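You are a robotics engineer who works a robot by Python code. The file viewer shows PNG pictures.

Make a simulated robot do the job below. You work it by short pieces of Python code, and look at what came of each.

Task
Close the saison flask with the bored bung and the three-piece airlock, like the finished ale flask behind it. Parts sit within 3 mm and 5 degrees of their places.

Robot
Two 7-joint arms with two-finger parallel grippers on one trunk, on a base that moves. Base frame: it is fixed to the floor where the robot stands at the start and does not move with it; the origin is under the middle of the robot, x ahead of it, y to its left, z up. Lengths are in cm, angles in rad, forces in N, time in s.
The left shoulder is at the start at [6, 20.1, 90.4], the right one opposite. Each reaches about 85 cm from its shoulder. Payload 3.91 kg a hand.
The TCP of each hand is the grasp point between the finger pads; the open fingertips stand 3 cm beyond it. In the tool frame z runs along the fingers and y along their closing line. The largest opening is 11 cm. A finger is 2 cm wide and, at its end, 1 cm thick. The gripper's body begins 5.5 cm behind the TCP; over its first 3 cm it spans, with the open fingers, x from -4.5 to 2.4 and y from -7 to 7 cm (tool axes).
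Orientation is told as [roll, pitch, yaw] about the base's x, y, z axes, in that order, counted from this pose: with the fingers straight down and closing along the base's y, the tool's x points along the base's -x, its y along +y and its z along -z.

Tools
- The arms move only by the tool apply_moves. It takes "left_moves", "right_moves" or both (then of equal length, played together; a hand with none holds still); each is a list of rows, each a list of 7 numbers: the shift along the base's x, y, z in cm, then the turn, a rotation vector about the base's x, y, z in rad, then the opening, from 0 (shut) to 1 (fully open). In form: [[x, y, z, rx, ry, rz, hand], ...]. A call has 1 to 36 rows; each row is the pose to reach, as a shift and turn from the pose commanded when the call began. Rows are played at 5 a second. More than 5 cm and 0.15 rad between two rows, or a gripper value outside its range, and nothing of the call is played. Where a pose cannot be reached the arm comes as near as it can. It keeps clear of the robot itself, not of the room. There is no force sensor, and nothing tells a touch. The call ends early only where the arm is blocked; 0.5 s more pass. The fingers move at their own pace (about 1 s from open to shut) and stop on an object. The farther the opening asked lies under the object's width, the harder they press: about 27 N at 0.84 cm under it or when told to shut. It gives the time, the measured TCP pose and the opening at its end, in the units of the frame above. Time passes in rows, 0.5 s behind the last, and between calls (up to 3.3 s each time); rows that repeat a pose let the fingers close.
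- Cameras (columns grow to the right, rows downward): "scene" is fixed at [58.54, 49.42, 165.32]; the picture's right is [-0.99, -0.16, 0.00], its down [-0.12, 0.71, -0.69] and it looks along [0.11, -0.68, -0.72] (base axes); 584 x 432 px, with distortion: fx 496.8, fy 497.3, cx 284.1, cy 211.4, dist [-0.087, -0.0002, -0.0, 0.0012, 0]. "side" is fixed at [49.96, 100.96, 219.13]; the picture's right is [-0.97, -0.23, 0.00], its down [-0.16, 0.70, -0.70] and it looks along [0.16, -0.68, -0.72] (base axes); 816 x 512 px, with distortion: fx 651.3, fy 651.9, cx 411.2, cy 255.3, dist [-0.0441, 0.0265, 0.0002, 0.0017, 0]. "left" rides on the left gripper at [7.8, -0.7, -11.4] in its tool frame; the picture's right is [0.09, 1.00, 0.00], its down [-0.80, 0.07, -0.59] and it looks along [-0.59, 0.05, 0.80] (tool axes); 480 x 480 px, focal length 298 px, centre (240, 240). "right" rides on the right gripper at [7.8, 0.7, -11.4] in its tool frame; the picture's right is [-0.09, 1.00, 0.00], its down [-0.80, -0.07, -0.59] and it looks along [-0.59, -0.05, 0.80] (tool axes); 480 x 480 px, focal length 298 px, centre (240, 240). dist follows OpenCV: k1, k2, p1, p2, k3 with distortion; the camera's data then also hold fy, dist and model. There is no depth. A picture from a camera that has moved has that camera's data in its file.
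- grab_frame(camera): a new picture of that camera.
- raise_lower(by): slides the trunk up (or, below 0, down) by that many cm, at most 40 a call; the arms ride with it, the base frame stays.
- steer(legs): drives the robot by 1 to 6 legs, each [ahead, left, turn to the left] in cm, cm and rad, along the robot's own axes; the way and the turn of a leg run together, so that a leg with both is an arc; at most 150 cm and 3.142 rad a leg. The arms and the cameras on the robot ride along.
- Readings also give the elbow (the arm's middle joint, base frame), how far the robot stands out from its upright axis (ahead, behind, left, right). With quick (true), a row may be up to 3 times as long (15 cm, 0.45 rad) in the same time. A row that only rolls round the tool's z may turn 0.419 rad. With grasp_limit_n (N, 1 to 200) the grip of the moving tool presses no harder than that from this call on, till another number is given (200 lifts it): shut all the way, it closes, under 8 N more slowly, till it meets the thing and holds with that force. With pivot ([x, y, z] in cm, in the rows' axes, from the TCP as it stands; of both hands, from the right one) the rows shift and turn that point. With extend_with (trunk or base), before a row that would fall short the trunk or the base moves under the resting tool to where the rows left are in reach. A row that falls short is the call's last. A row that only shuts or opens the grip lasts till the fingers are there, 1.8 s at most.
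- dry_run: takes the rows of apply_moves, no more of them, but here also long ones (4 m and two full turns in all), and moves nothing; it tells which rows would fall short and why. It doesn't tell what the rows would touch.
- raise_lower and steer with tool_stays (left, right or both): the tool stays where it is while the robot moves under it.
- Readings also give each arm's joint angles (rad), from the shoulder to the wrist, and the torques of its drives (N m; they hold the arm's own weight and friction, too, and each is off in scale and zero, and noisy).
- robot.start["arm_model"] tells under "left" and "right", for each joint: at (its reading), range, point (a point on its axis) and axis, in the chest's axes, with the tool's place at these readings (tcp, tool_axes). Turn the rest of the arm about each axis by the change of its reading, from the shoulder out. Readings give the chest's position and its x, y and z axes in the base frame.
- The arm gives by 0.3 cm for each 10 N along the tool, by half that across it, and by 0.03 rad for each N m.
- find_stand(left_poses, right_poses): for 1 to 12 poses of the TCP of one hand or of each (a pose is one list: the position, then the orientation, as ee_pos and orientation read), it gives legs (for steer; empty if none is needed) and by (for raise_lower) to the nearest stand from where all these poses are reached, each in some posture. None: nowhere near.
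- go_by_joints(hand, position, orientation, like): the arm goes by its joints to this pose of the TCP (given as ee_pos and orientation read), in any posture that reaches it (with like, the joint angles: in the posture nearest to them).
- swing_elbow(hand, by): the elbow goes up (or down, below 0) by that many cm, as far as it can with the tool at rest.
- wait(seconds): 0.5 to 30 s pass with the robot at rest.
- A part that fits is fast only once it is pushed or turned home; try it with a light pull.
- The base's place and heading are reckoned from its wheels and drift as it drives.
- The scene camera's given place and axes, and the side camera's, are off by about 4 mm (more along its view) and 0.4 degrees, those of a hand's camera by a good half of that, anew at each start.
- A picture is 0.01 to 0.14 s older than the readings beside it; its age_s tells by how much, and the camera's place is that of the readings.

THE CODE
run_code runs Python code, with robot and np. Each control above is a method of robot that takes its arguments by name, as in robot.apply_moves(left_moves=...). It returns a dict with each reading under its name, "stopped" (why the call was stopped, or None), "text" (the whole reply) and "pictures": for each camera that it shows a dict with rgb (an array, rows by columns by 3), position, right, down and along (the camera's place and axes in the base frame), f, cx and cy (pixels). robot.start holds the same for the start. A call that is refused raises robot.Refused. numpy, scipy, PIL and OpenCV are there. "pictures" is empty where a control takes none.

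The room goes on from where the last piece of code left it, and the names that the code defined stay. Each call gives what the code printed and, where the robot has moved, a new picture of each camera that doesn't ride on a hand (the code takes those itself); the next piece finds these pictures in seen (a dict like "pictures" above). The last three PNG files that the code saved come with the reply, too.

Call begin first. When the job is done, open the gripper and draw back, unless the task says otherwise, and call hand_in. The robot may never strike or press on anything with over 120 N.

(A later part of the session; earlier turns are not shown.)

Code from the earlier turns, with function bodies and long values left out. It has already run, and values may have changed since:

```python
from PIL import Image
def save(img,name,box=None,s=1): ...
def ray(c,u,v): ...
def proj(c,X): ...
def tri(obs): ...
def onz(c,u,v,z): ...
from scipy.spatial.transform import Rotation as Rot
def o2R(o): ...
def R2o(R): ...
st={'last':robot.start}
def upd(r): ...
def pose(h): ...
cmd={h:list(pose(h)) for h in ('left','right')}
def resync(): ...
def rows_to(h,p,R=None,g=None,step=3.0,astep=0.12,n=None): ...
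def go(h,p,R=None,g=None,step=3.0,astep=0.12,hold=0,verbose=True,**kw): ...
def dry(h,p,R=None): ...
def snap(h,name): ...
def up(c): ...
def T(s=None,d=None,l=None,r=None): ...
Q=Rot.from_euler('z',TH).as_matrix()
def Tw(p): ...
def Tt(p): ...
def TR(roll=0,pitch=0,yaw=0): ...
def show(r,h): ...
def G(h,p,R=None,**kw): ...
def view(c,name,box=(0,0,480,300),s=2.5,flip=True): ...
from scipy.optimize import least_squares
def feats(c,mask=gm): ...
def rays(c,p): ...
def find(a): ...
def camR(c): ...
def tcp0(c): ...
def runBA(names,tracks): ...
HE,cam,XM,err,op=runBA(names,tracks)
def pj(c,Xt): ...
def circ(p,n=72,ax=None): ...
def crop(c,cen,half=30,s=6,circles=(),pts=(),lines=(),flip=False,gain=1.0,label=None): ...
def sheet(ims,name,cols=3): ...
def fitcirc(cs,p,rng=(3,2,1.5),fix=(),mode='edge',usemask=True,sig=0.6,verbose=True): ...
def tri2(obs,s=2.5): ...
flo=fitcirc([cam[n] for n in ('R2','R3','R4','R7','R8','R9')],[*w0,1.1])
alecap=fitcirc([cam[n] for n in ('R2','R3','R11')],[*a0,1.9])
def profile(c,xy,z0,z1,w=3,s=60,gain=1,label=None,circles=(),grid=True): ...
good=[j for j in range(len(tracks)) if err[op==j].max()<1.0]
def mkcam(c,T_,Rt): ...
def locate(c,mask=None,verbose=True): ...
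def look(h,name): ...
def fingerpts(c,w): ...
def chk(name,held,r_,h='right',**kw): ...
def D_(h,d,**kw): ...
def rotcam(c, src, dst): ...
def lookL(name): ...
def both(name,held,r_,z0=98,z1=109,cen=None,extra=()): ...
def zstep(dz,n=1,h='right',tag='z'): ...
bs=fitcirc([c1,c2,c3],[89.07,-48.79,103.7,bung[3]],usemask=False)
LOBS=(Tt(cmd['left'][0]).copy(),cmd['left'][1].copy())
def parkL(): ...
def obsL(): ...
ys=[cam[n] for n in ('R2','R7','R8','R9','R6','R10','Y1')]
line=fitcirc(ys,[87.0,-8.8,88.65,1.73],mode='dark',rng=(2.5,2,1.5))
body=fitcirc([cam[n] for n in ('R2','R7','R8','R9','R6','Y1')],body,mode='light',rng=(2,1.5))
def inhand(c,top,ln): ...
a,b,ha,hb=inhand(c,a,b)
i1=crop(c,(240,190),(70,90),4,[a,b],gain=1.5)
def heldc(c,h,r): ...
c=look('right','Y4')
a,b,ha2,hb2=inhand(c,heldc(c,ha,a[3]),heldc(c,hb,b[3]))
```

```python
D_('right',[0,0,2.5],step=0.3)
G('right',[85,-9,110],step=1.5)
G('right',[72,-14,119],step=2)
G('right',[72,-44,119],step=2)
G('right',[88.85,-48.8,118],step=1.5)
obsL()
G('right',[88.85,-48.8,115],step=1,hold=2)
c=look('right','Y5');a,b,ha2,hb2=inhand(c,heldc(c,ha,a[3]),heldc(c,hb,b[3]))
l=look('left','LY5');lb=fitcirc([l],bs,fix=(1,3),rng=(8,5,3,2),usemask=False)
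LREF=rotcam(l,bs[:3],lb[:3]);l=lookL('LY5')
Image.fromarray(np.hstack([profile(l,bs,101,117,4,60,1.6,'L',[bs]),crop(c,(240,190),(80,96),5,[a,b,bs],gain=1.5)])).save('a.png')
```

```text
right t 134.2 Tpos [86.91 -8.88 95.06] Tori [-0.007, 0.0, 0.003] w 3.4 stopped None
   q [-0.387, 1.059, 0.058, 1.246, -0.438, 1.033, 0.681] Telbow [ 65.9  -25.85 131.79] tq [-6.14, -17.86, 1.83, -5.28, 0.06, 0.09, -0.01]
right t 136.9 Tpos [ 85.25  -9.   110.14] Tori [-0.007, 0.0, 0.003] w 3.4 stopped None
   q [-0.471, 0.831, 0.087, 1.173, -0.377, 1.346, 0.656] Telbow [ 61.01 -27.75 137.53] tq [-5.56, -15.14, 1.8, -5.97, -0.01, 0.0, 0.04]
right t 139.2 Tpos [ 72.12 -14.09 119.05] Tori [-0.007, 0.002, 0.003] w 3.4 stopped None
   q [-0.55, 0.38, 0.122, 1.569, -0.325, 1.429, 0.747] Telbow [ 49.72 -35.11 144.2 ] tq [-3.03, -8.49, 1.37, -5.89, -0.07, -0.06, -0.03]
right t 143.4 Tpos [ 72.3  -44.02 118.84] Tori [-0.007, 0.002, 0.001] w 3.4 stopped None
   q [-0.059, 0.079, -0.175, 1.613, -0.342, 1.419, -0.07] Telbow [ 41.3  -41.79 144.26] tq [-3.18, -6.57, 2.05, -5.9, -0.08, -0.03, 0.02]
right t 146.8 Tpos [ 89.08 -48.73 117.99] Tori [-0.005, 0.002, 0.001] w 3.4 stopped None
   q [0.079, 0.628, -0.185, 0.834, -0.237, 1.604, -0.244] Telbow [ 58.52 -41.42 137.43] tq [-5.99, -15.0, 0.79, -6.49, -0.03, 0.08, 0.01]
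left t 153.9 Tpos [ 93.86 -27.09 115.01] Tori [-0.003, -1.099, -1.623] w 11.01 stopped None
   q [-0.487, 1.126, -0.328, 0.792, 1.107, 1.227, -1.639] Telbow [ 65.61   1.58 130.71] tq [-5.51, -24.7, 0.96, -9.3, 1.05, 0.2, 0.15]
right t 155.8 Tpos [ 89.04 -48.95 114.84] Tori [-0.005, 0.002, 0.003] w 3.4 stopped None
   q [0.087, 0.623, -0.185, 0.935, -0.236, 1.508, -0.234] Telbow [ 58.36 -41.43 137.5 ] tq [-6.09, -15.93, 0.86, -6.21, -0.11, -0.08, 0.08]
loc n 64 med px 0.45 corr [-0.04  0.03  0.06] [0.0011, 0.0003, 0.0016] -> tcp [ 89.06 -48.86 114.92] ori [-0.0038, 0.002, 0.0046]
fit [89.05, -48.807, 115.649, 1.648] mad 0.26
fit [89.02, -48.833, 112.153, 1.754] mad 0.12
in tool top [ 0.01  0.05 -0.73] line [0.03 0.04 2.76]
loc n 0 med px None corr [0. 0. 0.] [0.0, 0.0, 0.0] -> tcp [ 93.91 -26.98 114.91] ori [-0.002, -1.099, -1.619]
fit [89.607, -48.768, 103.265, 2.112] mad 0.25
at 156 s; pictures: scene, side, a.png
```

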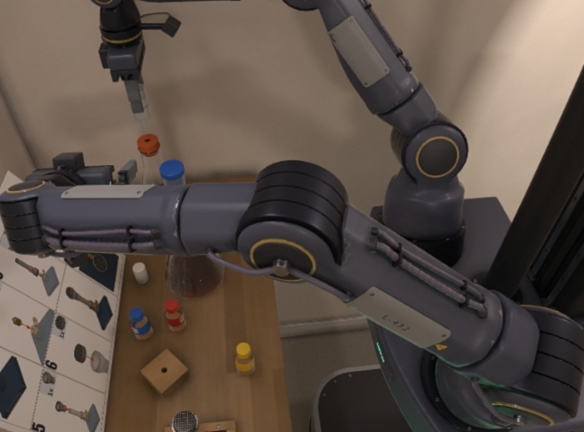

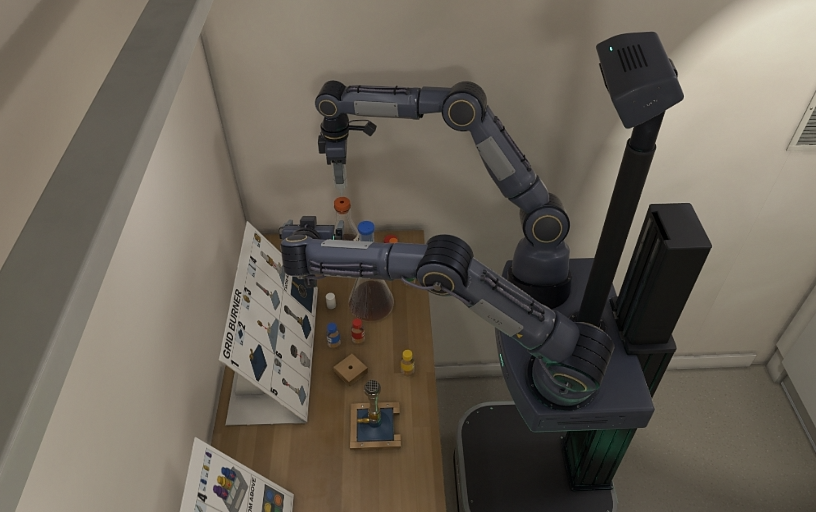

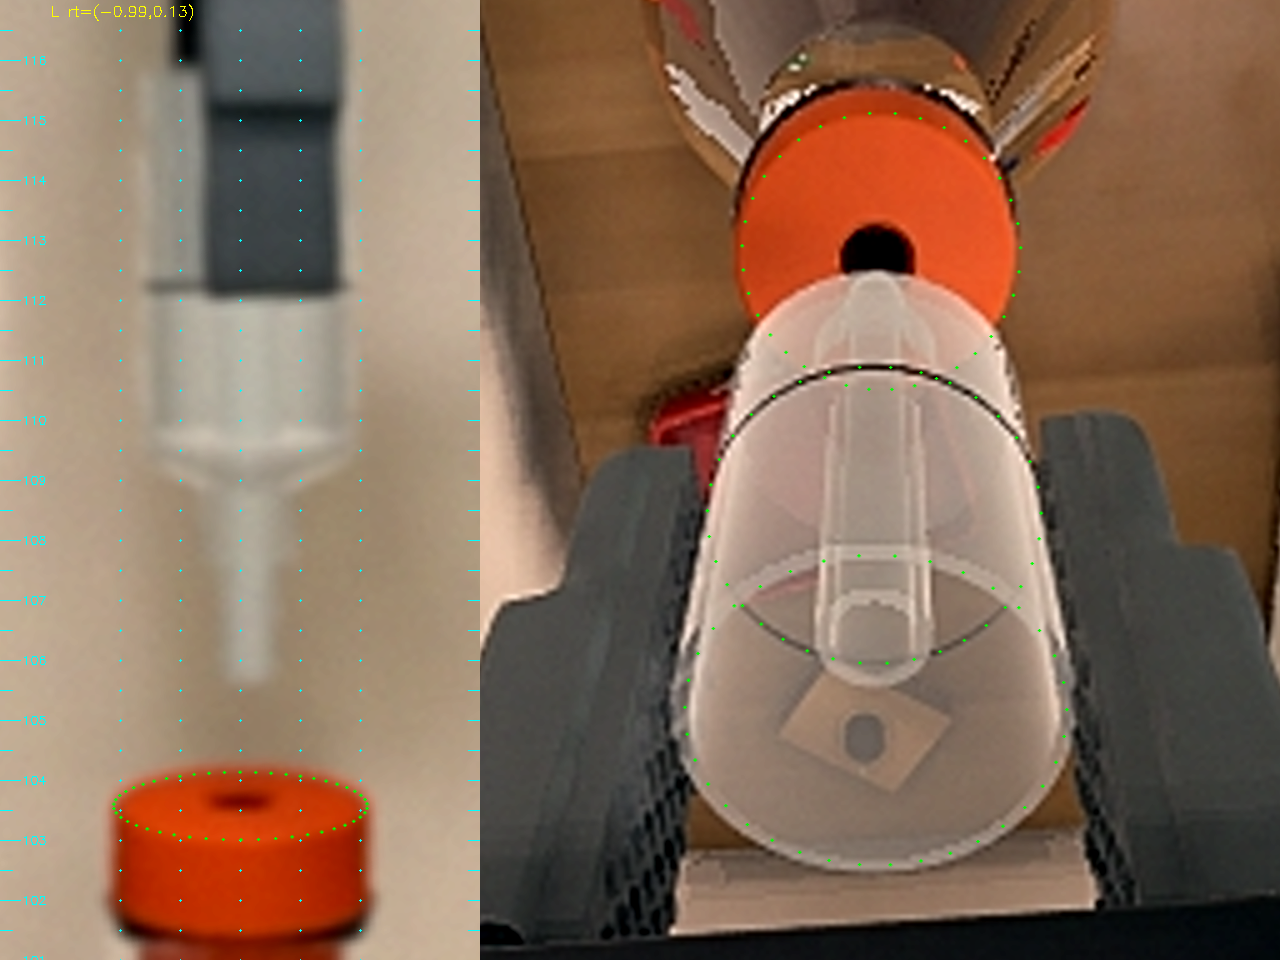

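```python
def bodyview(name,z0=101,z1=110):
    c=look('right','R'+name);a_,b_,h1,h2=inhand(c,heldc(c,ha,a[3]),heldc(c,hb,b[3]));l=lookL('L'+name)
    i1=profile(l,bs,z0,z1,3,100,1.8,'L',[bs]);i2=crop(c,(240,160),(40,45),10,[b_,bs,[*bs[:3],0.6]],gain=1.6,pts=[c['tcpT']+c['RT']@np.array([hb[0],hb[1],9.25])])
    Image.fromarray(np.hstack([i1,i2])).save('a.png');print('cmd',Tt(cmd['right'][0]));return c
D_('right',[0.13,0.06,-1.6],step=0.3,hold=2)
c=bodyview('y6')
```

```text
right t 157.4 Tpos [ 89.15 -48.8  113.39] Tori [-0.005, 0.002, 0.001] w 3.4 stopped None
   q [0.094, 0.632, -0.187, 0.967, -0.236, 1.466, -0.229] Telbow [ 58.66 -41.39 137.23] tq [-5.83, -15.74, 1.09, -6.23, 0.0, 0.02, 0.02]
loc n 52 med px 0.43 corr [-0.04  0.07 -0.01] [0.0004, 0.0003, 0.0021] -> tcp [ 89.22 -48.78 113.38] ori [-0.0046, 0.0022, 0.0031]
fit [89.182, -48.797, 114.111, 1.648] mad 0.4
fit [89.176, -48.751, 110.615, 1.754] mad 0.1
in tool top [ 0.04 -0.02 -0.73] line [0.03 0.04 2.76]
cmd [ 88.98 -48.74 113.4 ]
at 157 s; pictures: scene, side, a.png
```

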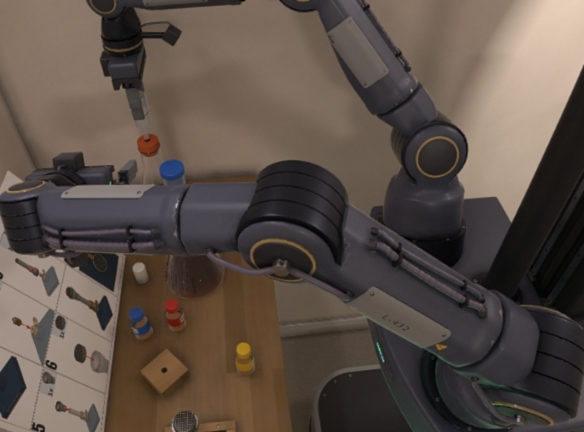

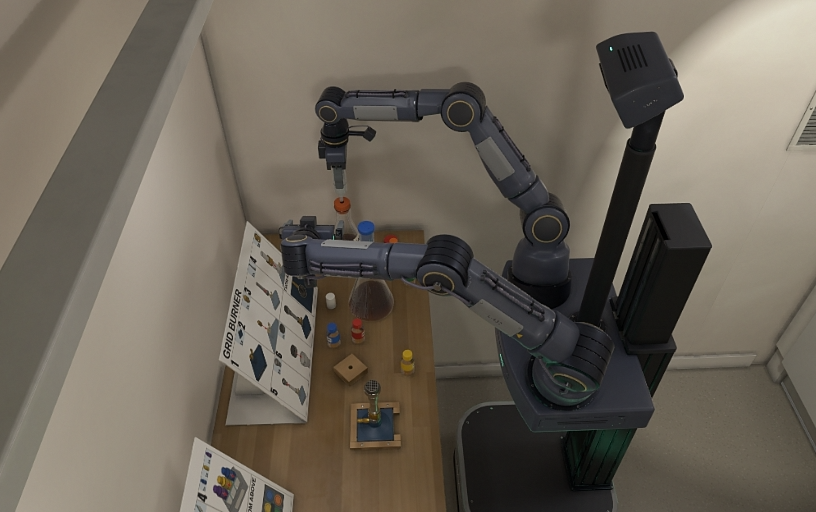

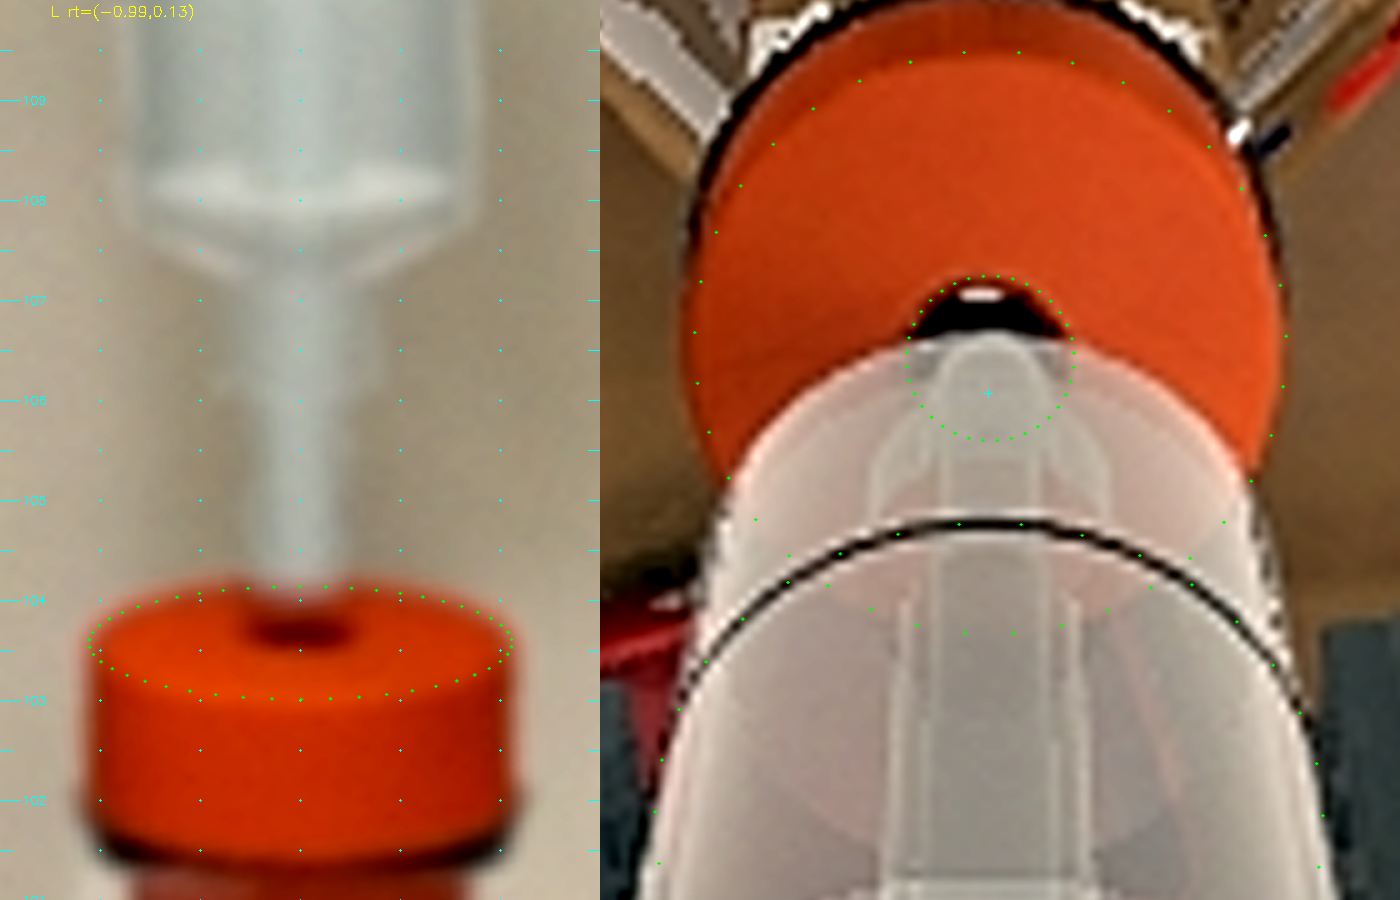

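```python
zstep(-0.4,4)
c=bodyview('y7')
```

```text
cmd z 113.00 meas [ 89.17 -48.88 113.04] ori [-0.005, 0.002, 0.001] w 3.4 tq [-5.77, -16.19, 1.04, -6.07, -0.04, -0.01, 0.0] None
cmd z 112.60 meas [ 89.05 -48.9  112.63] ori [-0.005, 0.0, 0.001] w 3.4 tq [-5.75, -15.34, 0.9, -6.53, 0.02, 0.15, 0.01] None
cmd z 112.20 meas [ 89.17 -48.83 112.16] ori [-0.005, 0.002, 0.001] w 3.4 tq [-5.8, -15.55, 1.07, -6.19, 0.03, -0.02, 0.02] None
cmd z 111.80 meas [ 89.2  -48.81 111.91] ori [-0.001, 0.002, 0.001] w 3.4 tq [-6.58, -15.22, 1.44, -5.75, 0.21, -0.06, 0.05] None
loc n 52 med px 0.53 corr [-0.08  0.03 -0.05] [0.0003, 0.0004, 0.0006] -> tcp [ 89.2  -48.8  111.82] ori [-0.0006, 0.0023, 0.0016]
fit [89.187, -48.758, 112.548, 1.648] mad 0.28
fit [89.155, -48.766, 109.053, 1.754] mad 0.12
in tool top [ 0.01  0.04 -0.73] line [0.04 0.04 2.76]
cmd [ 88.98 -48.74 111.8 ]
at 162 s; pictures: scene, side, a.png
```

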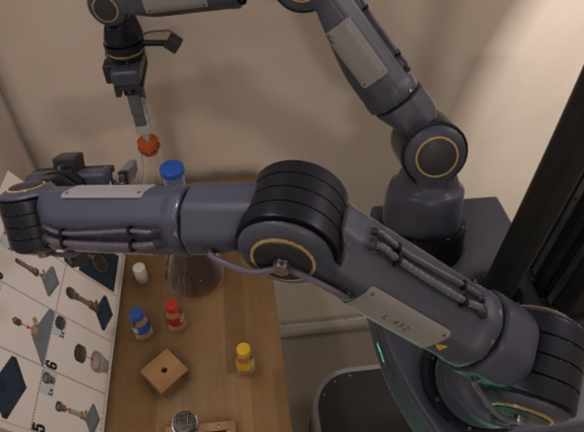

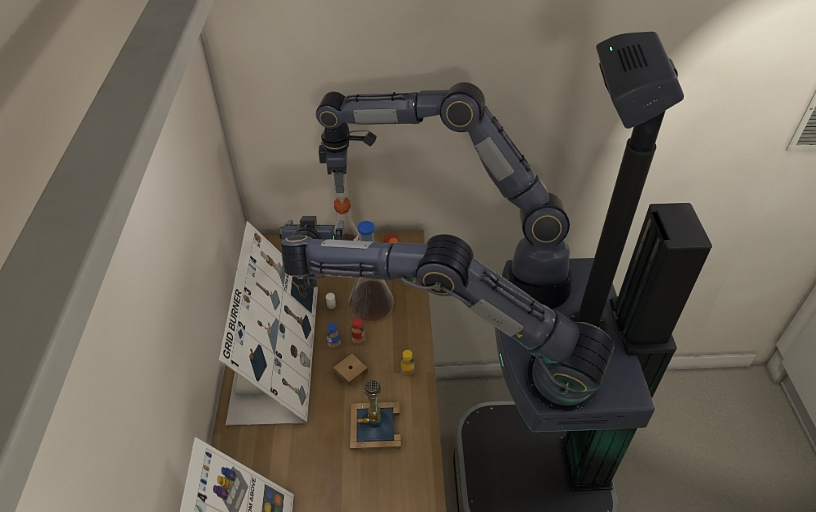

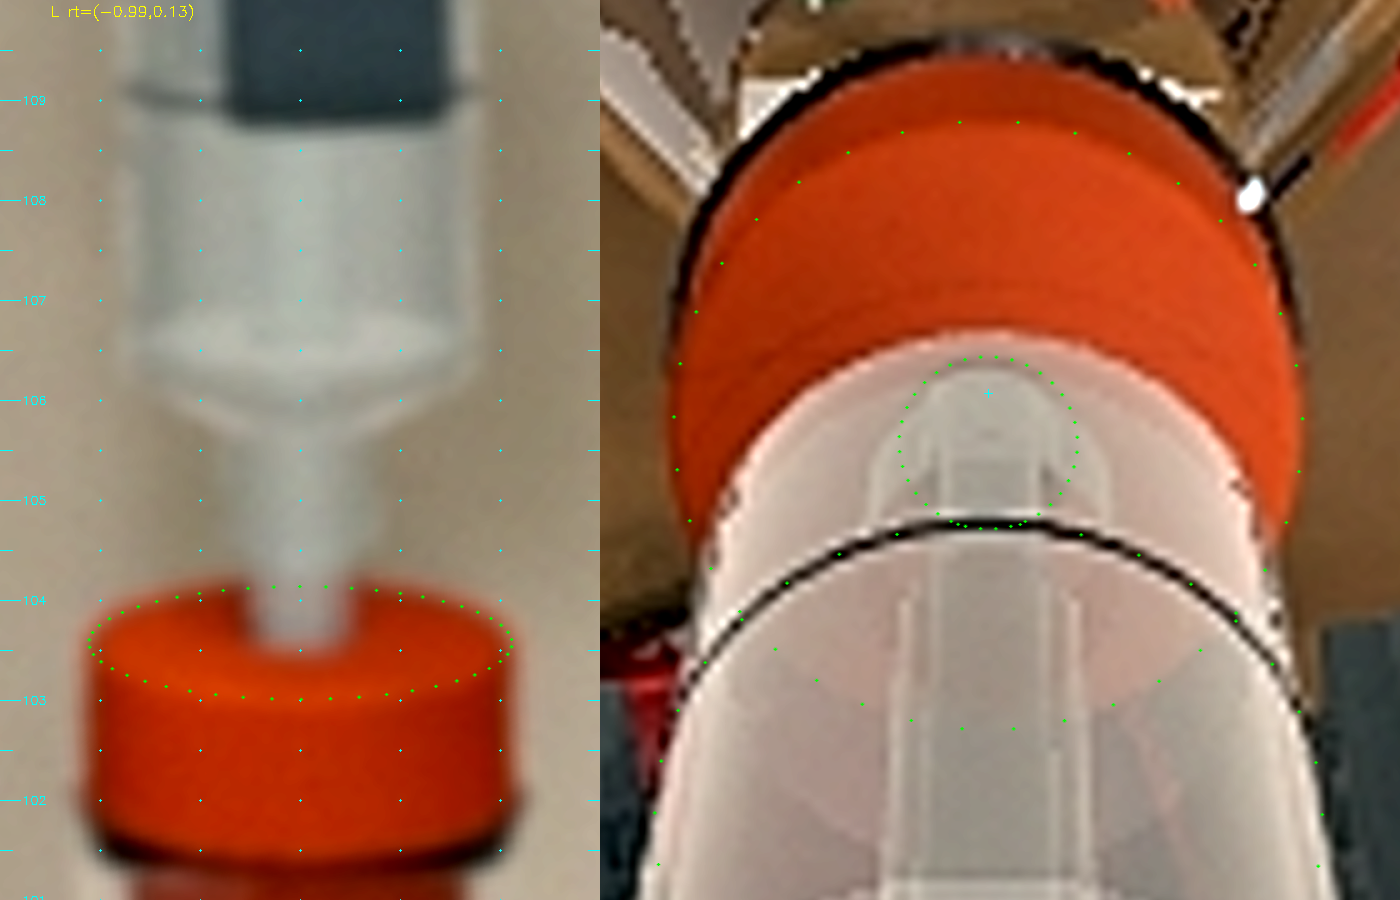

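```python
zstep(-0.3,5)
c=bodyview('y8')
```

```text
cmd z 111.50 meas [ 89.11 -48.81 111.56] ori [-0.003, 0.001, 0.001] w 3.4 tq [-6.55, -14.46, 1.53, -5.29, 0.49, 0.14, 0.03] None
cmd z 111.20 meas [ 89.11 -48.73 111.19] ori [-0.001, 0.001, 0.001] w 3.4 tq [-5.77, -15.54, 1.38, -5.85, 0.31, 0.26, -0.01] None
cmd z 110.90 meas [ 89.19 -48.8  110.97] ori [-0.003, 0.003, 0.001] w 3.4 tq [-7.11, -15.42, 1.93, -5.37, 0.62, 0.08, 0.04] None
cmd z 110.60 meas [ 89.2  -48.8  110.96] ori [-0.004, 0.001, -0.001] w 3.4 tq [-6.19, -11.69, 1.99, -4.3, 0.8, -0.2, 0.02] None
cmd z 110.30 meas [ 89.19 -48.79 110.96] ori [-0.003, -0.001, -0.001] w 3.4 tq [-5.04, -7.76, 1.8, -1.92, 0.86, -0.38, -0.01] None
loc n 43 med px 0.41 corr [-0.07  0.05 -0.08] [-0.0017, -0.0002, 0.0014] -> tcp [ 89.18 -48.81 110.89] ori [-0.0047, -0.0008, 0.0004]
fit [89.183, -48.779, 111.623, 1.648] mad 0.21
fit [89.148, -48.787, 108.128, 1.754] mad 0.1
in tool top [-0.    0.03 -0.73] line [0.04 0.03 2.76]
cmd [ 88.98 -48.74 110.3 ]
at 166 s; pictures: scene, side, a.png
```

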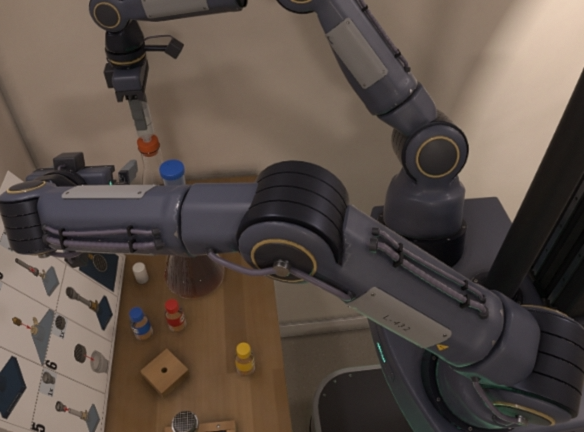

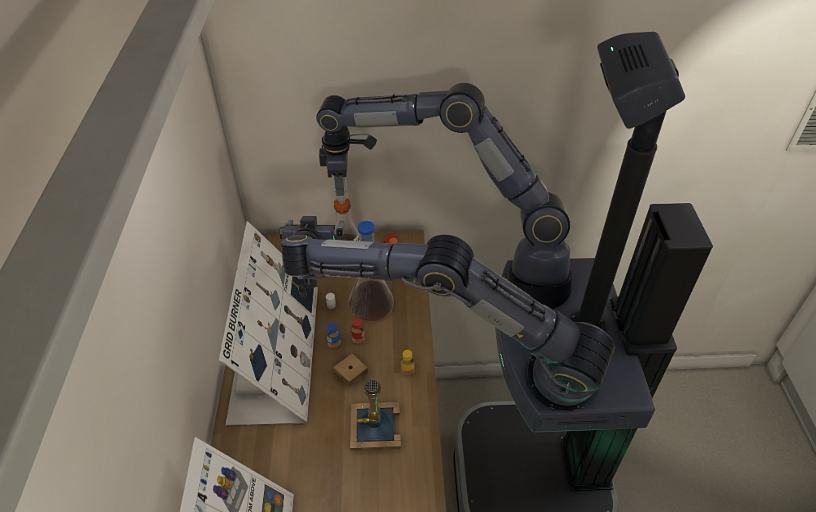

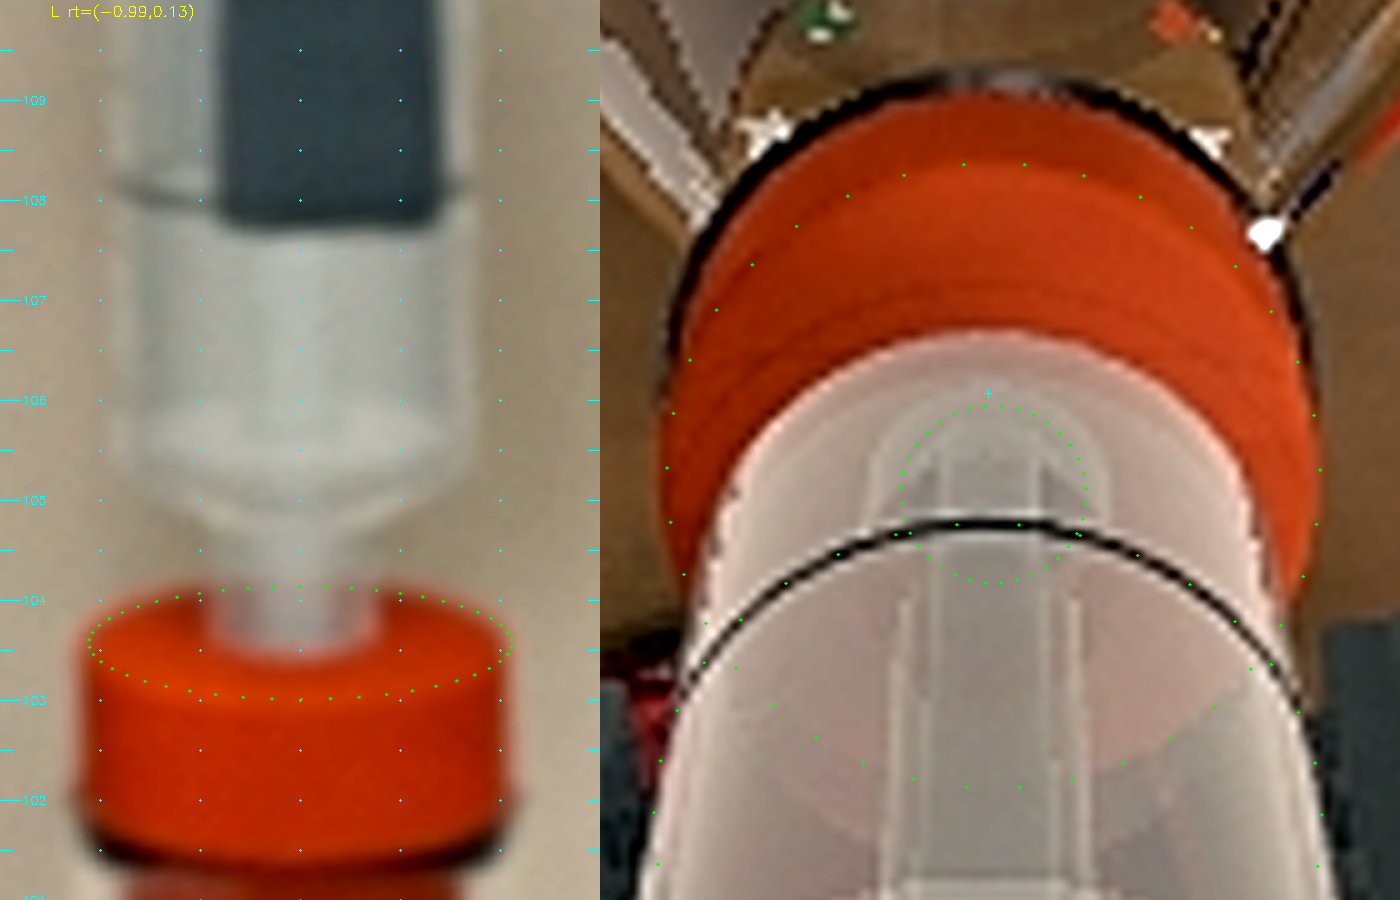

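```python
zstep(0.3,2)
zstep(0.12,3)
c=bodyview('y9')
```

```text
cmd z 110.60 meas [ 89.18 -48.8  110.96] ori [-0.002, -0.001, -0.001] w 3.4 tq [-5.68, -11.34, 1.65, -2.88, 0.73, 0.09, -0.04] None
cmd z 110.90 meas [ 89.18 -48.82 110.96] ori [0.001, -0.002, -0.0] w 3.4 tq [-5.6, -14.51, 1.44, -4.55, 0.36, 0.3, -0.05] None
cmd z 111.02 meas [ 89.19 -48.82 110.96] ori [0.001, -0.001, 0.001] w 3.4 tq [-6.42, -16.3, 1.71, -6.25, 0.3, 0.47, -0.03] None
cmd z 111.14 meas [ 89.24 -48.76 110.98] ori [-0.001, 0.0, 0.001] w 3.4 tq [-7.23, -17.94, 1.73, -7.47, 0.3, 0.04, 0.0] None
cmd z 111.26 meas [ 89.2  -48.76 110.98] ori [0.005, 0.003, 0.0] w 3.4 tq [-6.87, -19.95, 1.71, -8.51, 0.05, 0.02, -0.02] None
loc n 60 med px 0.51 corr [-0.08  0.02 -0.05] [-0.0028, -0.0012, 0.0028] -> tcp [ 89.21 -48.77 110.92] ori [0.0019, 0.0025, 0.0028]
fit [89.2, -48.721, 111.653, 1.648] mad 0.27
fit [89.164, -48.733, 108.157, 1.754] mad 0.14
in tool top [ 0.01  0.05 -0.73] line [0.03 0.03 2.76]
cmd [ 88.98 -48.74 111.26]
at 170 s; pictures: scene, side, a.png
```

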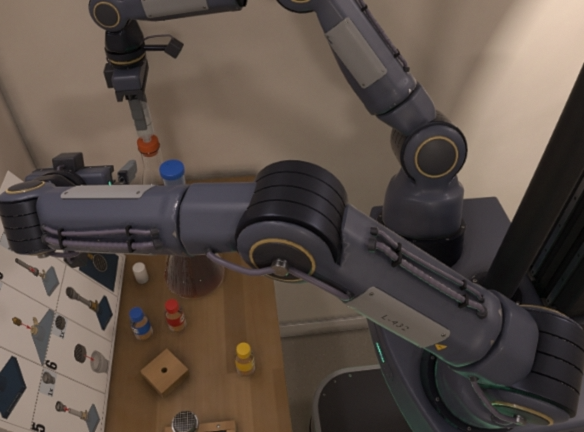

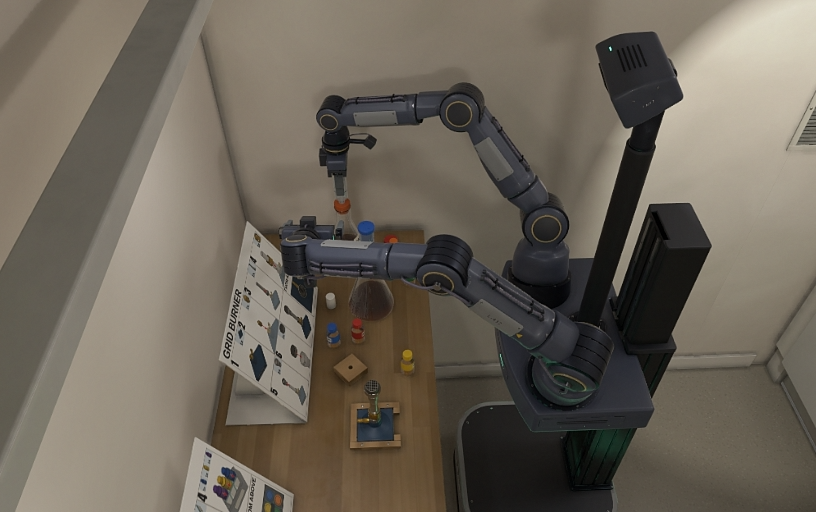

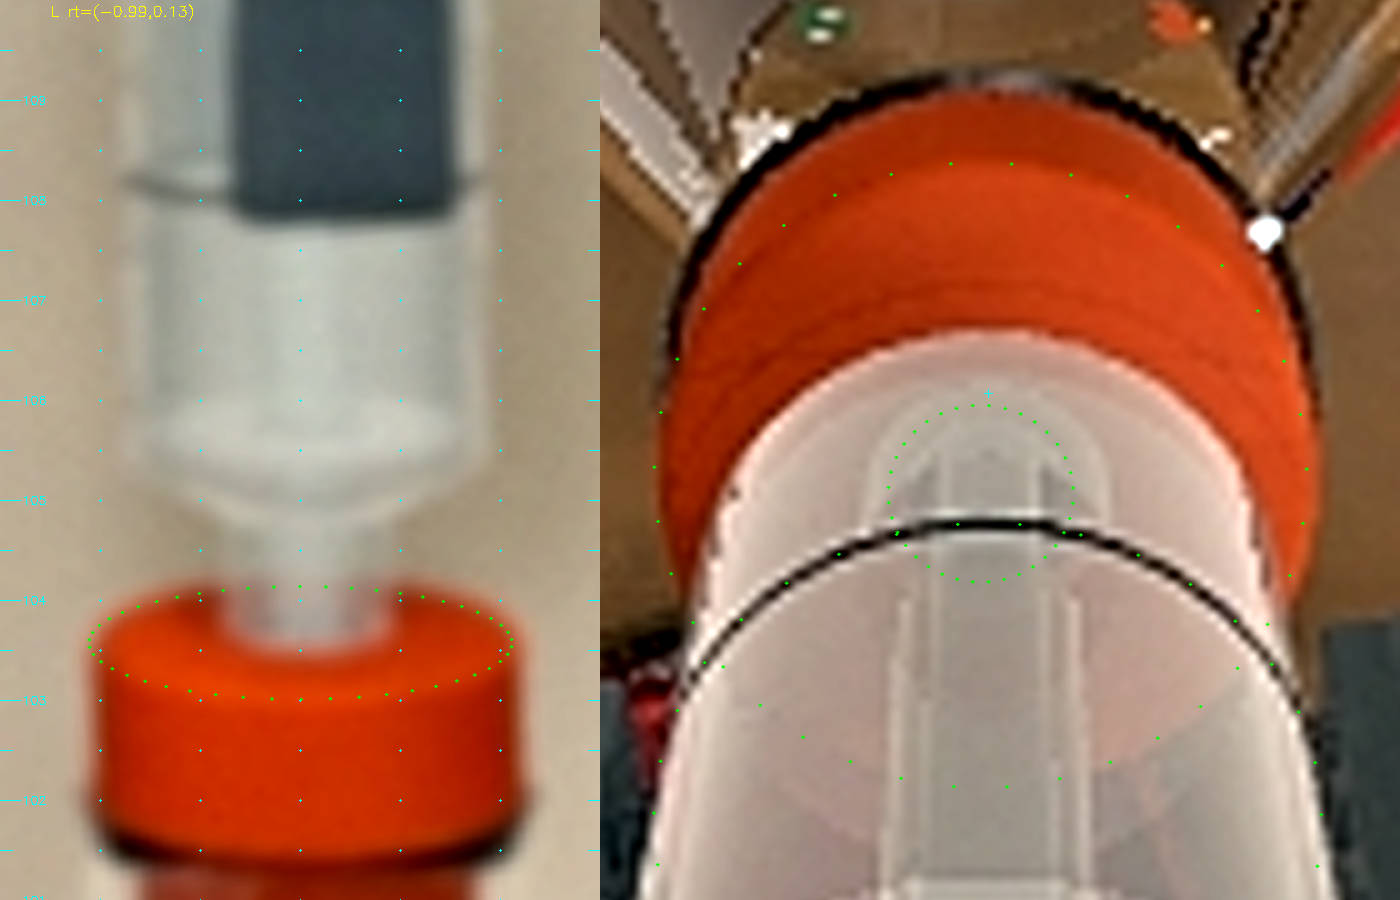

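```python
zstep(-0.32,1)
D_('right',[0,-0.04,0],g=0.5,hold=4)
D_('right',[0,0,8],step=1,hold=1)
c1=look('right','S4'); l=lookL('LS4')
G('right',[82,-45,124],TR(0,-0.25,0),step=1.5,hold=1)
c2=look('right','S5')
ln2=fitcirc([c1,c2],[89.12,-48.77,108.1,1.754],mode='dark',usemask=False,fix=(3,))
top2=fitcirc([c1,c2],[89.12,-48.77,111.62,1.648],mode='light',usemask=False,fix=(3,))
sheet([crop(c,top2[:3],60,5,[top2,ln2],gain=1.4) for c in (c1,c2)],'a.png',2)
parkL()
G('right',[88,-36,124],TR(0,-0.1,0),step=2,hold=1)
c3=look('right','S6');view(c3,'b.png')
```

```text
cmd z 110.94 meas [ 89.1  -48.68 110.91] ori [0.005, 0.003, 0.0] w 3.4 tq [-5.5, -15.64, 0.82, -6.99, -0.1, -0.24, 0.01] None
right t 173.1 Tpos [ 89.14 -48.68 110.9 ] Tori [0.005, 0.003, 0.0] w 5.5 stopped None
   q [0.11, 0.644, -0.185, 1.021, -0.229, 1.4, -0.227] Telbow [ 58.92 -41.8  136.8 ] tq [-5.66, -15.42, 1.09, -6.09, 0.0, 0.05, 0.02]
right t 175.1 Tpos [ 89.14 -49.04 119.09] Tori [0.005, 0.003, 0.0] w 5.5 stopped None
   q [0.075, 0.632, -0.182, 0.794, -0.232, 1.644, -0.248] Telbow [ 58.56 -41.34 137.5 ] tq [-5.68, -14.71, 0.91, -6.28, -0.01, 0.09, -0.03]
loc n 68 med px 0.45 corr [-0.01  0.13 -0.03] [-0.0008, -0.0006, 0.0011] -> tcp [ 89.16 -48.88 118.98] ori [0.0041, 0.0026, 0.0011]
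right t 177.0 Tpos [ 82.22 -44.97 124.08] Tori [0.003, -0.253, -0.001] w 5.5 stopped None
   q [-0.054, 0.208, -0.159, 1.311, -0.286, 1.335, -0.117] Telbow [ 45.82 -41.21 143.29] tq [-3.56, -9.4, 1.88, -6.19, 0.06, -0.27, 0.0]
loc n 112 med px 0.36 corr [ 0.06 -0.08 -0.03] [-0.0031, 0.0009, 0.0035] -> tcp [ 82.3  -45.1  124.04] ori [0.0001, -0.2513, 0.0032]
fit [88.972, -48.679, 108.41, 1.754] mad 0.24
fit [88.98, -48.672, 111.81, 1.648] mad 0.14
left t 183.6 Tpos [ 67.87  24.12 125.91] Tori [0.003, -0.503, -0.304] w 11.01 stopped None
   q [-0.555, -0.407, -0.506, 1.789, -0.401, 1.239, -0.311] Telbow [ 27.52  27.21 139.09] tq [-0.48, 4.02, 2.66, -9.0, 0.39, -0.53, 0.11]
right t 186.1 Tpos [ 88.31 -36.08 124.15] Tori [0.001, -0.104, -0.003] w 5.5 stopped None
   q [-0.185, 0.508, -0.117, 0.984, -0.298, 1.571, 0.054] Telbow [ 54.97 -37.54 141.36] tq [-4.96, -13.03, 1.32, -5.95, 0.02, -0.13, -0.01]
loc n 161 med px 0.29 corr [-0.03 -0.02 -0.1 ] [-0.0014, 0.0017, 0.0032] -> tcp [ 88.31 -36.06 124.02] ori [0.0, -0.102, 0.0003]
at 186 s; pictures: scene, side, a.png, b.png
```

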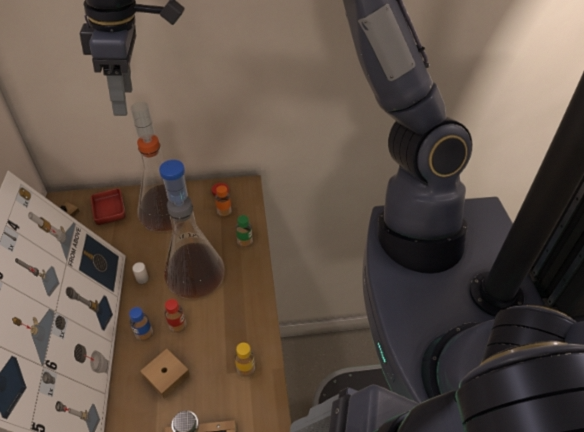

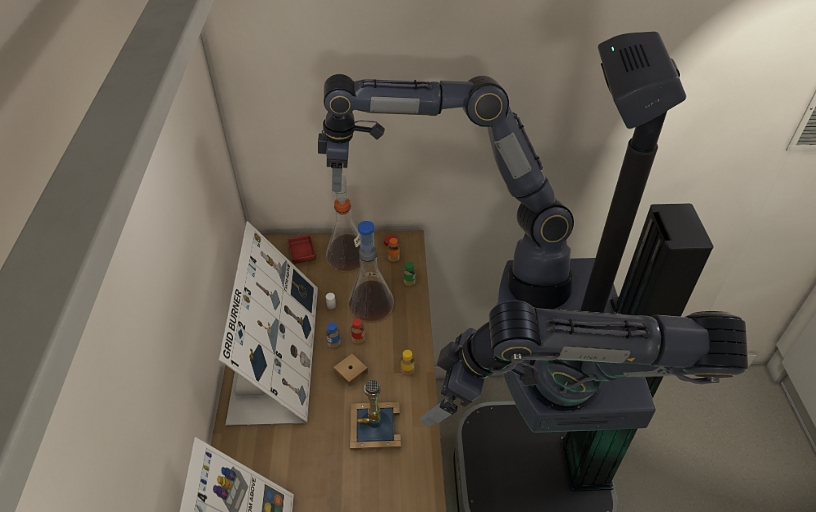

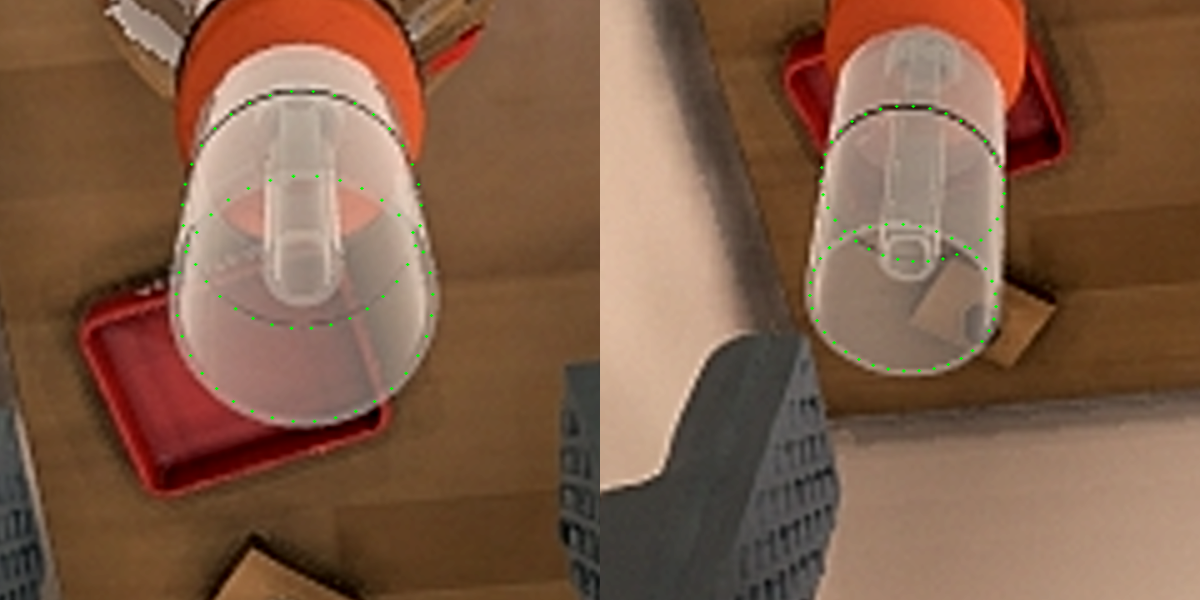

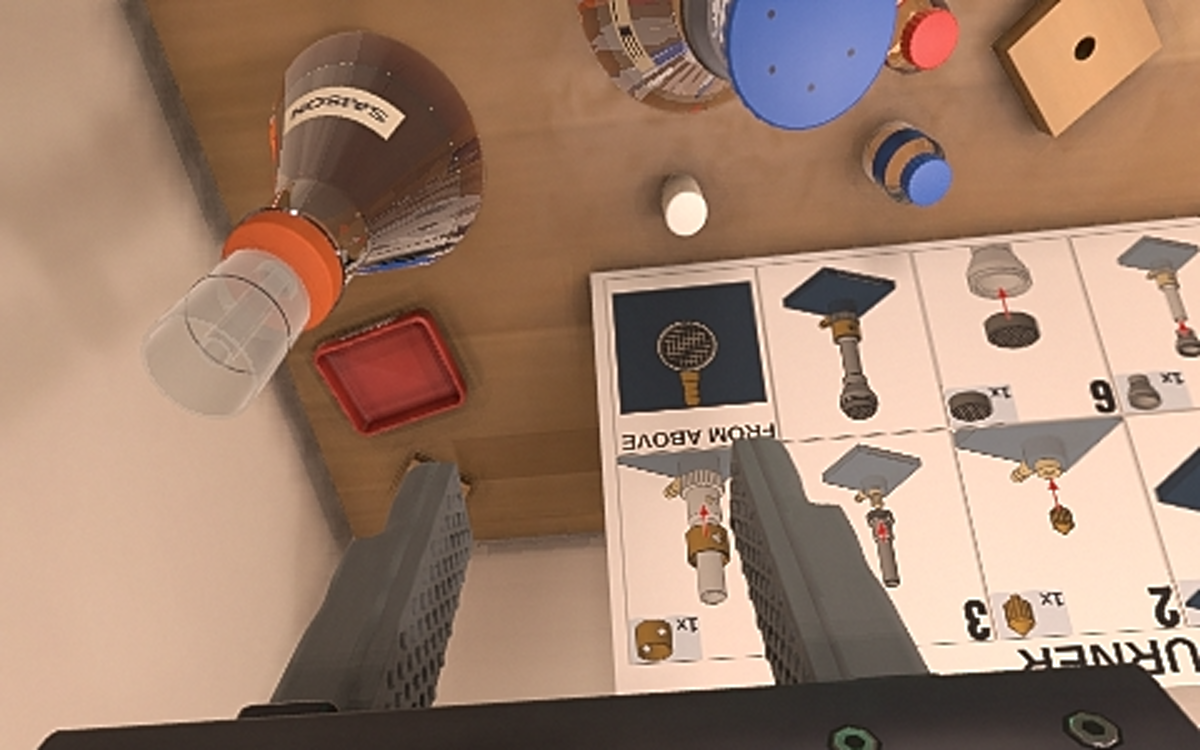

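```python
XT=Tt(XM[good]);sel=(XT[:,0]>96)&(XT[:,1]>-37)&(XT[:,1]<5)&(XT[:,0]<113)
A=np.c_[np.ones(sel.sum()),XT[sel,1],XT[sel,2]-82];rs=least_squares(lambda w:A@w-XT[sel,0],[97,0,.6],loss='cauchy',f_scale=.1);SG=rs.x;print('sign x=',SG,sel.sum())
AM=robot.start['arm_model']
def fk(h,q,r=None):
    r=r or st['last'];m=AM[h];Rm=np.eye(3);t=np.zeros(3);pts=[];axs=[]
    for i in range(7):
        p=Rm@np.array(m['point'][i])+t;a=Rm@np.array(m['axis'][i]);a/=np.linalg.norm(a);pts.append(p);axs.append(a)
        Ri=Rot.from_rotvec(a*(q[i]-m['at'][i])).as_matrix();Rm=Ri@Rm;t=Ri@(t-p)+p
    C=np.array(r['chest axes']).T;o=np.array(r['chest position'])
    f=lambda p:Tt(C@p+o)
    return [f(p) for p in pts],f(Rm@np.array(m['tcp'])+t),Q.T@C@Rm@np.array(m['tool_axes']).T,[Q.T@C@a for a in axs]
pts,tcp,Rk,axs=fk('right',st['last']['right_joint angles']);print(np.array(pts),tcp,R2o(Rk))
def box(x0,x1,y0,y1,z0,z1,d=0.8):
    g=[np.linspace(a,b,max(2,int((b-a)/d)+1)) for a,b in((x0,x1),(y0,y1),(z0,z1))]
    return np.array(np.meshgrid(*g)).reshape(3,-1).T
def cyl(r,z0,z1):
    a=np.linspace(0,2*np.pi,20,endpoint=False);return np.array([[r*np.cos(t),r*np.sin(t),z] for t in a for z in np.arange(z0,z1+.1,1)])
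def handpts(w,h='right'):
    s=1 if h=='right' else -1
    return {'fing':np.vstack([box(-1,1,w/2,w/2+1.1,0.5,3),box(-1,1,-w/2-1.1,-w/2,0.5,3),box(-1.1,1.1,w/2,w/2+1.7,-5.5,0.5),box(-1.1,1.1,-w/2-1.7,-w/2,-5.5,0.5)]),
     'rail':box(-2.4,2.4,-6.2,6.2,-10.5,-5.5),'box':box(-4.6,-2.4,-3,3,-10.5,-6),'wrist':cyl(3.5,-18,-10),
     'cam':np.vstack([box(5.5,10.5,-2.0+s*.7,2.0+s*.7,-15,-10),box(3,8,-1,1,-15.5,-12)])}
def flaskd(P_,xy,top):
    r=np.linalg.norm(P_[:,:2]-xy,axis=1);z=P_[:,2]
    rr=np.interp(z,[82,84.5,97.5,102,112],[5.6,5.6,2.15,2.25,2.1]);d=r-rr
    return np.where(z>top,np.hypot(np.maximum(d,0),z-top),d*np.where((z>84.5)&(z<97.5),.966,1))
def cyld(P_,xy,r0,top):
    d=np.linalg.norm(P_[:,:2]-xy,axis=1)-r0;return np.where(P_[:,2]>top,np.hypot(np.maximum(d,0),P_[:,2]-top),d)
WALL=-60.2
def obst(P_):
    ds=(SG[0]+SG[1]*P_[:,1]+SG[2]*(np.minimum(P_[:,2],109)-82)-P_[:,0])*.855
    ds=np.hypot(np.maximum(ds,0),np.hypot(np.maximum(-37-P_[:,1],0),np.maximum(P_[:,2]-109,0)))+np.minimum(ds,0)*(P_[:,1]>-37)*(P_[:,2]<109)
    return {'ale':flaskd(P_,alecap[:2],111.9),'saison':flaskd(P_,bs[:2],111.9),'sign':ds,'wall':P_[:,1]-WALL,
     'blue':cyld(P_,[91.6,-17.9],1.8,89.5),'red':cyld(P_,[85.3,-18.9],1.8,89.5),'orange':cyld(P_,[75.7,-48.0],1.8,89.5),'green':cyld(P_,[71.4,-38.3],1.8,89.5)}
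def clear(p,RT_,w,elbow=None,h='right'):
    out=[]
    for k,v in handpts(w,h).items():
        for o,d in obst(v@RT_.T+p).items(): out.append((round(float(d.min()),1),k,o))
    wr=p-20.5*RT_[:,2]
    for o,d in obst(wr[None]).items(): out.append((round(float(d.min())-4.8,1),'j6',o))
    if elbow is not None:
        L_=wr+np.linspace(0,1,32)[:,None]*(elbow-wr)
        for o,d in obst(L_).items(): out.append((round(float(d.min())-4.2,1),'fore',o))
    return sorted(out)
def elbowguess(wr,sw=0.15):
    s=pts[1];v=wr-s;d=np.linalg.norm(v);v/=d;a=(33.8**2-31.2**2+d*d)/(2*d);hh=np.sqrt(max(33.8**2-a*a,0))
    u=np.array([0,0,1.])-v*v[2];u/=np.linalg.norm(u);n=np.cross(v,u)
    return s+a*v+hh*(np.cos(sw)*u+np.sin(sw)*n)
res=[]
for yaw in np.arange(-2.6,2.7,0.1):
    for pit in np.arange(-0.6,0.61,0.1):
        RT_=o2R([0,pit,yaw]);p=np.array([flo[0],flo[1],84.3])-3*RT_[:,2]
        cl=min(clear(p+[0,0,dz],RT_,4.2,elbowguess(p+[0,0,dz]-20.5*RT_[:,2]))[:3] for dz in (0,4,10))
        res.append((cl[0][0],round(yaw,2),round(pit,2),cl))
res.sort(key=lambda x:-x[0])
for r_ in res[:14]: print(r_)
```

```text
sign x= [96.48 -0.    0.58] 307
[[ 38.75 -24.97  97.31]
 [ 38.74 -30.48 112.43]
 [ 43.58 -32.67 121.06]
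 [ 54.88 -37.77 141.21]
 [ 64.8  -37.24 142.27]
 [ 85.87 -36.12 144.54]
 [ 86.61 -36.12 137.58]] [ 88.05 -36.11 124.15] [ 0.   -0.11 -0.  ]
(1.4, np.float64(-1.6), np.float64(0.4), [(1.4, 'fing', 'sign'), (1.5, 'rail', 'ale'), (2.0, 'fing', 'ale')])
(1.3, np.float64(-1.7), np.float64(0.4), [(1.3, 'rail', 'ale'), (1.5, 'fing', 'sign'), (1.9, 'fing', 'ale')])
(1.3, np.float64(-1.6), np.float64(-0.5), [(1.3, 'fing', 'sign'), (1.5, 'cam', 'blue'), (1.5, 'fore', 'ale')])
(1.3, np.float64(-1.6), np.float64(0.3), [(1.3, 'rail', 'ale'), (1.4, 'fing', 'sign'), (1.6, 'fore', 'ale')])
(1.3, np.float64(-1.5), np.float64(0.3), [(1.3, 'fing', 'sign'), (1.5, 'rail', 'ale'), (1.7, 'fore', 'ale')])
(1.3, np.float64(-1.5), np.float64(0.4), [(1.3, 'fing', 'sign'), (1.8, 'rail', 'ale'), (2.0, 'fing', 'ale')])
(1.3, np.float64(-1.4), np.float64(0.3), [(1.3, 'fing', 'sign'), (1.6, 'fore', 'ale'), (1.7, 'rail', 'ale')])
(1.3, np.float64(-1.4), np.float64(0.4), [(1.3, 'fing', 'sign'), (1.7, 'rail', 'sign'), (1.9, 'fing', 'ale')])
(1.3, np.float64(-1.3), np.float64(0.3), [(1.3, 'fing', 'sign'), (1.5, 'fore', 'ale'), (1.8, 'rail', 'sign')])
(1.3, np.float64(-1.2), np.float64(0.3), [(1.3, 'fing', 'sign'), (1.4, 'fore', 'ale'), (1.5, 'rail', 'sign')])
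(1.3, np.float64(1.5), np.float64(0.5), [(1.3, 'fing', 'sign'), (1.4, 'fore', 'ale'), (1.7, 'rail', 'ale')])
(1.3, np.float64(1.6), np.float64(0.5), [(1.3, 'fing', 'sign'), (1.3, 'rail', 'ale'), (1.6, 'fore', 'ale')])
(1.3, np.float64(1.6), np.float64(0.6), [(1.3, 'fing', 'sign'), (1.5, 'rail', 'ale'), (1.6, 'box', 'blue')])
(1.3, np.float64(1.7), np.float64(-0.3), [(1.3, 'fing', 'sign'), (1.6, 'cam', 'saison'), (1.6, 'fore', 'ale')])
at 186 s; pictures: none, as the robot has not moved
```

```python
RF=TR(0,0.36,-1.5);RFt=Q.T@RF
pf=np.array([flo[0],flo[1],84.3])-3*RFt[:,2];print(pf)
def clr(h='right',n=5):
    r=st['last'];p=Tt(r[h+'_ee_pos']);R_=Q.T@o2R(r[h+'_orientation'])
    print('clear',clear(p,R_,r[h+'_gripper_width'],Tt(r[h+'_elbow']),h)[:n])
G('right',[90,-31,124],TR(0,0.1,-1.5),g=0.38)
dry('right',Tw(pf+[-0.15,0,33]),RF)
G('right',pf+[-0.15,0,33],RF,step=2);clr()
dry('right',Tw(pf),RF)
G('left',[80,14,122],TR(0,-0.7,-0.9))
G('left',[92,-1,113],TR(0,-0.8,-1.57))
l=look('left','LF0');c=look('right','F0')
Image.fromarray(np.hstack([crop(l,(240,150),(180,150),2,[flo],flip=True),crop(c,(240,150),(180,150),2,[flo])])).save('a.png')
```

```text
[ 92.95 -31.77  87.11]
right t 189.2 Tpos [ 90.22 -31.07 124.1 ] Tori [0.001, 0.096, -1.498] w 4.22 stopped None
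   q [-0.3, 0.693, -0.335, 0.738, -0.042, 1.751, 1.529] Telbow [ 59.43 -33.18 139.18] tq [-6.11, -14.61, 0.21, -6.11, 0.07, -0.05, 0.04]
every row is in reach
right t 190.2 Tpos [ 92.92 -31.8  120.09] Tori [0.003, 0.359, -1.5] w 4.22 stopped None
   q [-0.106, 0.777, -0.237, 0.672, 0.175, 1.726, 1.461] Telbow [ 62.17 -36.43 135.87] tq [-6.75, -16.59, 0.7, -5.96, 0.35, -0.06, 0.0]
clear [(7.7, 'fing', 'ale'), (13.8, 'rail', 'ale'), (14.8, 'box', 'saison'), (15.3, 'box', 'ale'), (15.6, 'fing', 'saison')]
every row is in reach
left t 191.8 Tpos [ 80.01  14.03 122.01] Tori [-0.006, -0.7, -0.902] w 11.01 stopped None
   q [-0.771, 0.124, -1.021, 1.662, 0.464, 1.091, -1.354] Telbow [ 41.91  18.65 144.85] tq [-2.43, -3.19, 1.72, -9.12, 0.72, -0.3, 0.2]
left t 194.6 Tpos [ 91.99  -0.82 112.77] Tori [0.002, -0.804, -1.573] w 11.01 stopped None
   q [-0.356, 0.829, -0.654, 1.127, 0.923, 1.456, -1.899] Telbow [ 62.35   9.31 136.56] tq [-4.92, -19.35, 0.24, -9.38, 0.96, 0.46, 0.21]
loc n 0 med px None corr [0. 0. 0.] [0.0, 0.0, 0.0] -> tcp [ 91.96  -0.84 112.88] ori [0.002, -0.804, -1.573]
loc n 73 med px 0.41 corr [-0.05  0.02 -0.12] [-0.0031, 0.0007, 0.0009] -> tcp [ 92.92 -31.95 120.07] ori [-0.0008, 0.3553, -1.5007]
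at 195 s; pictures: scene, side, a.png
```

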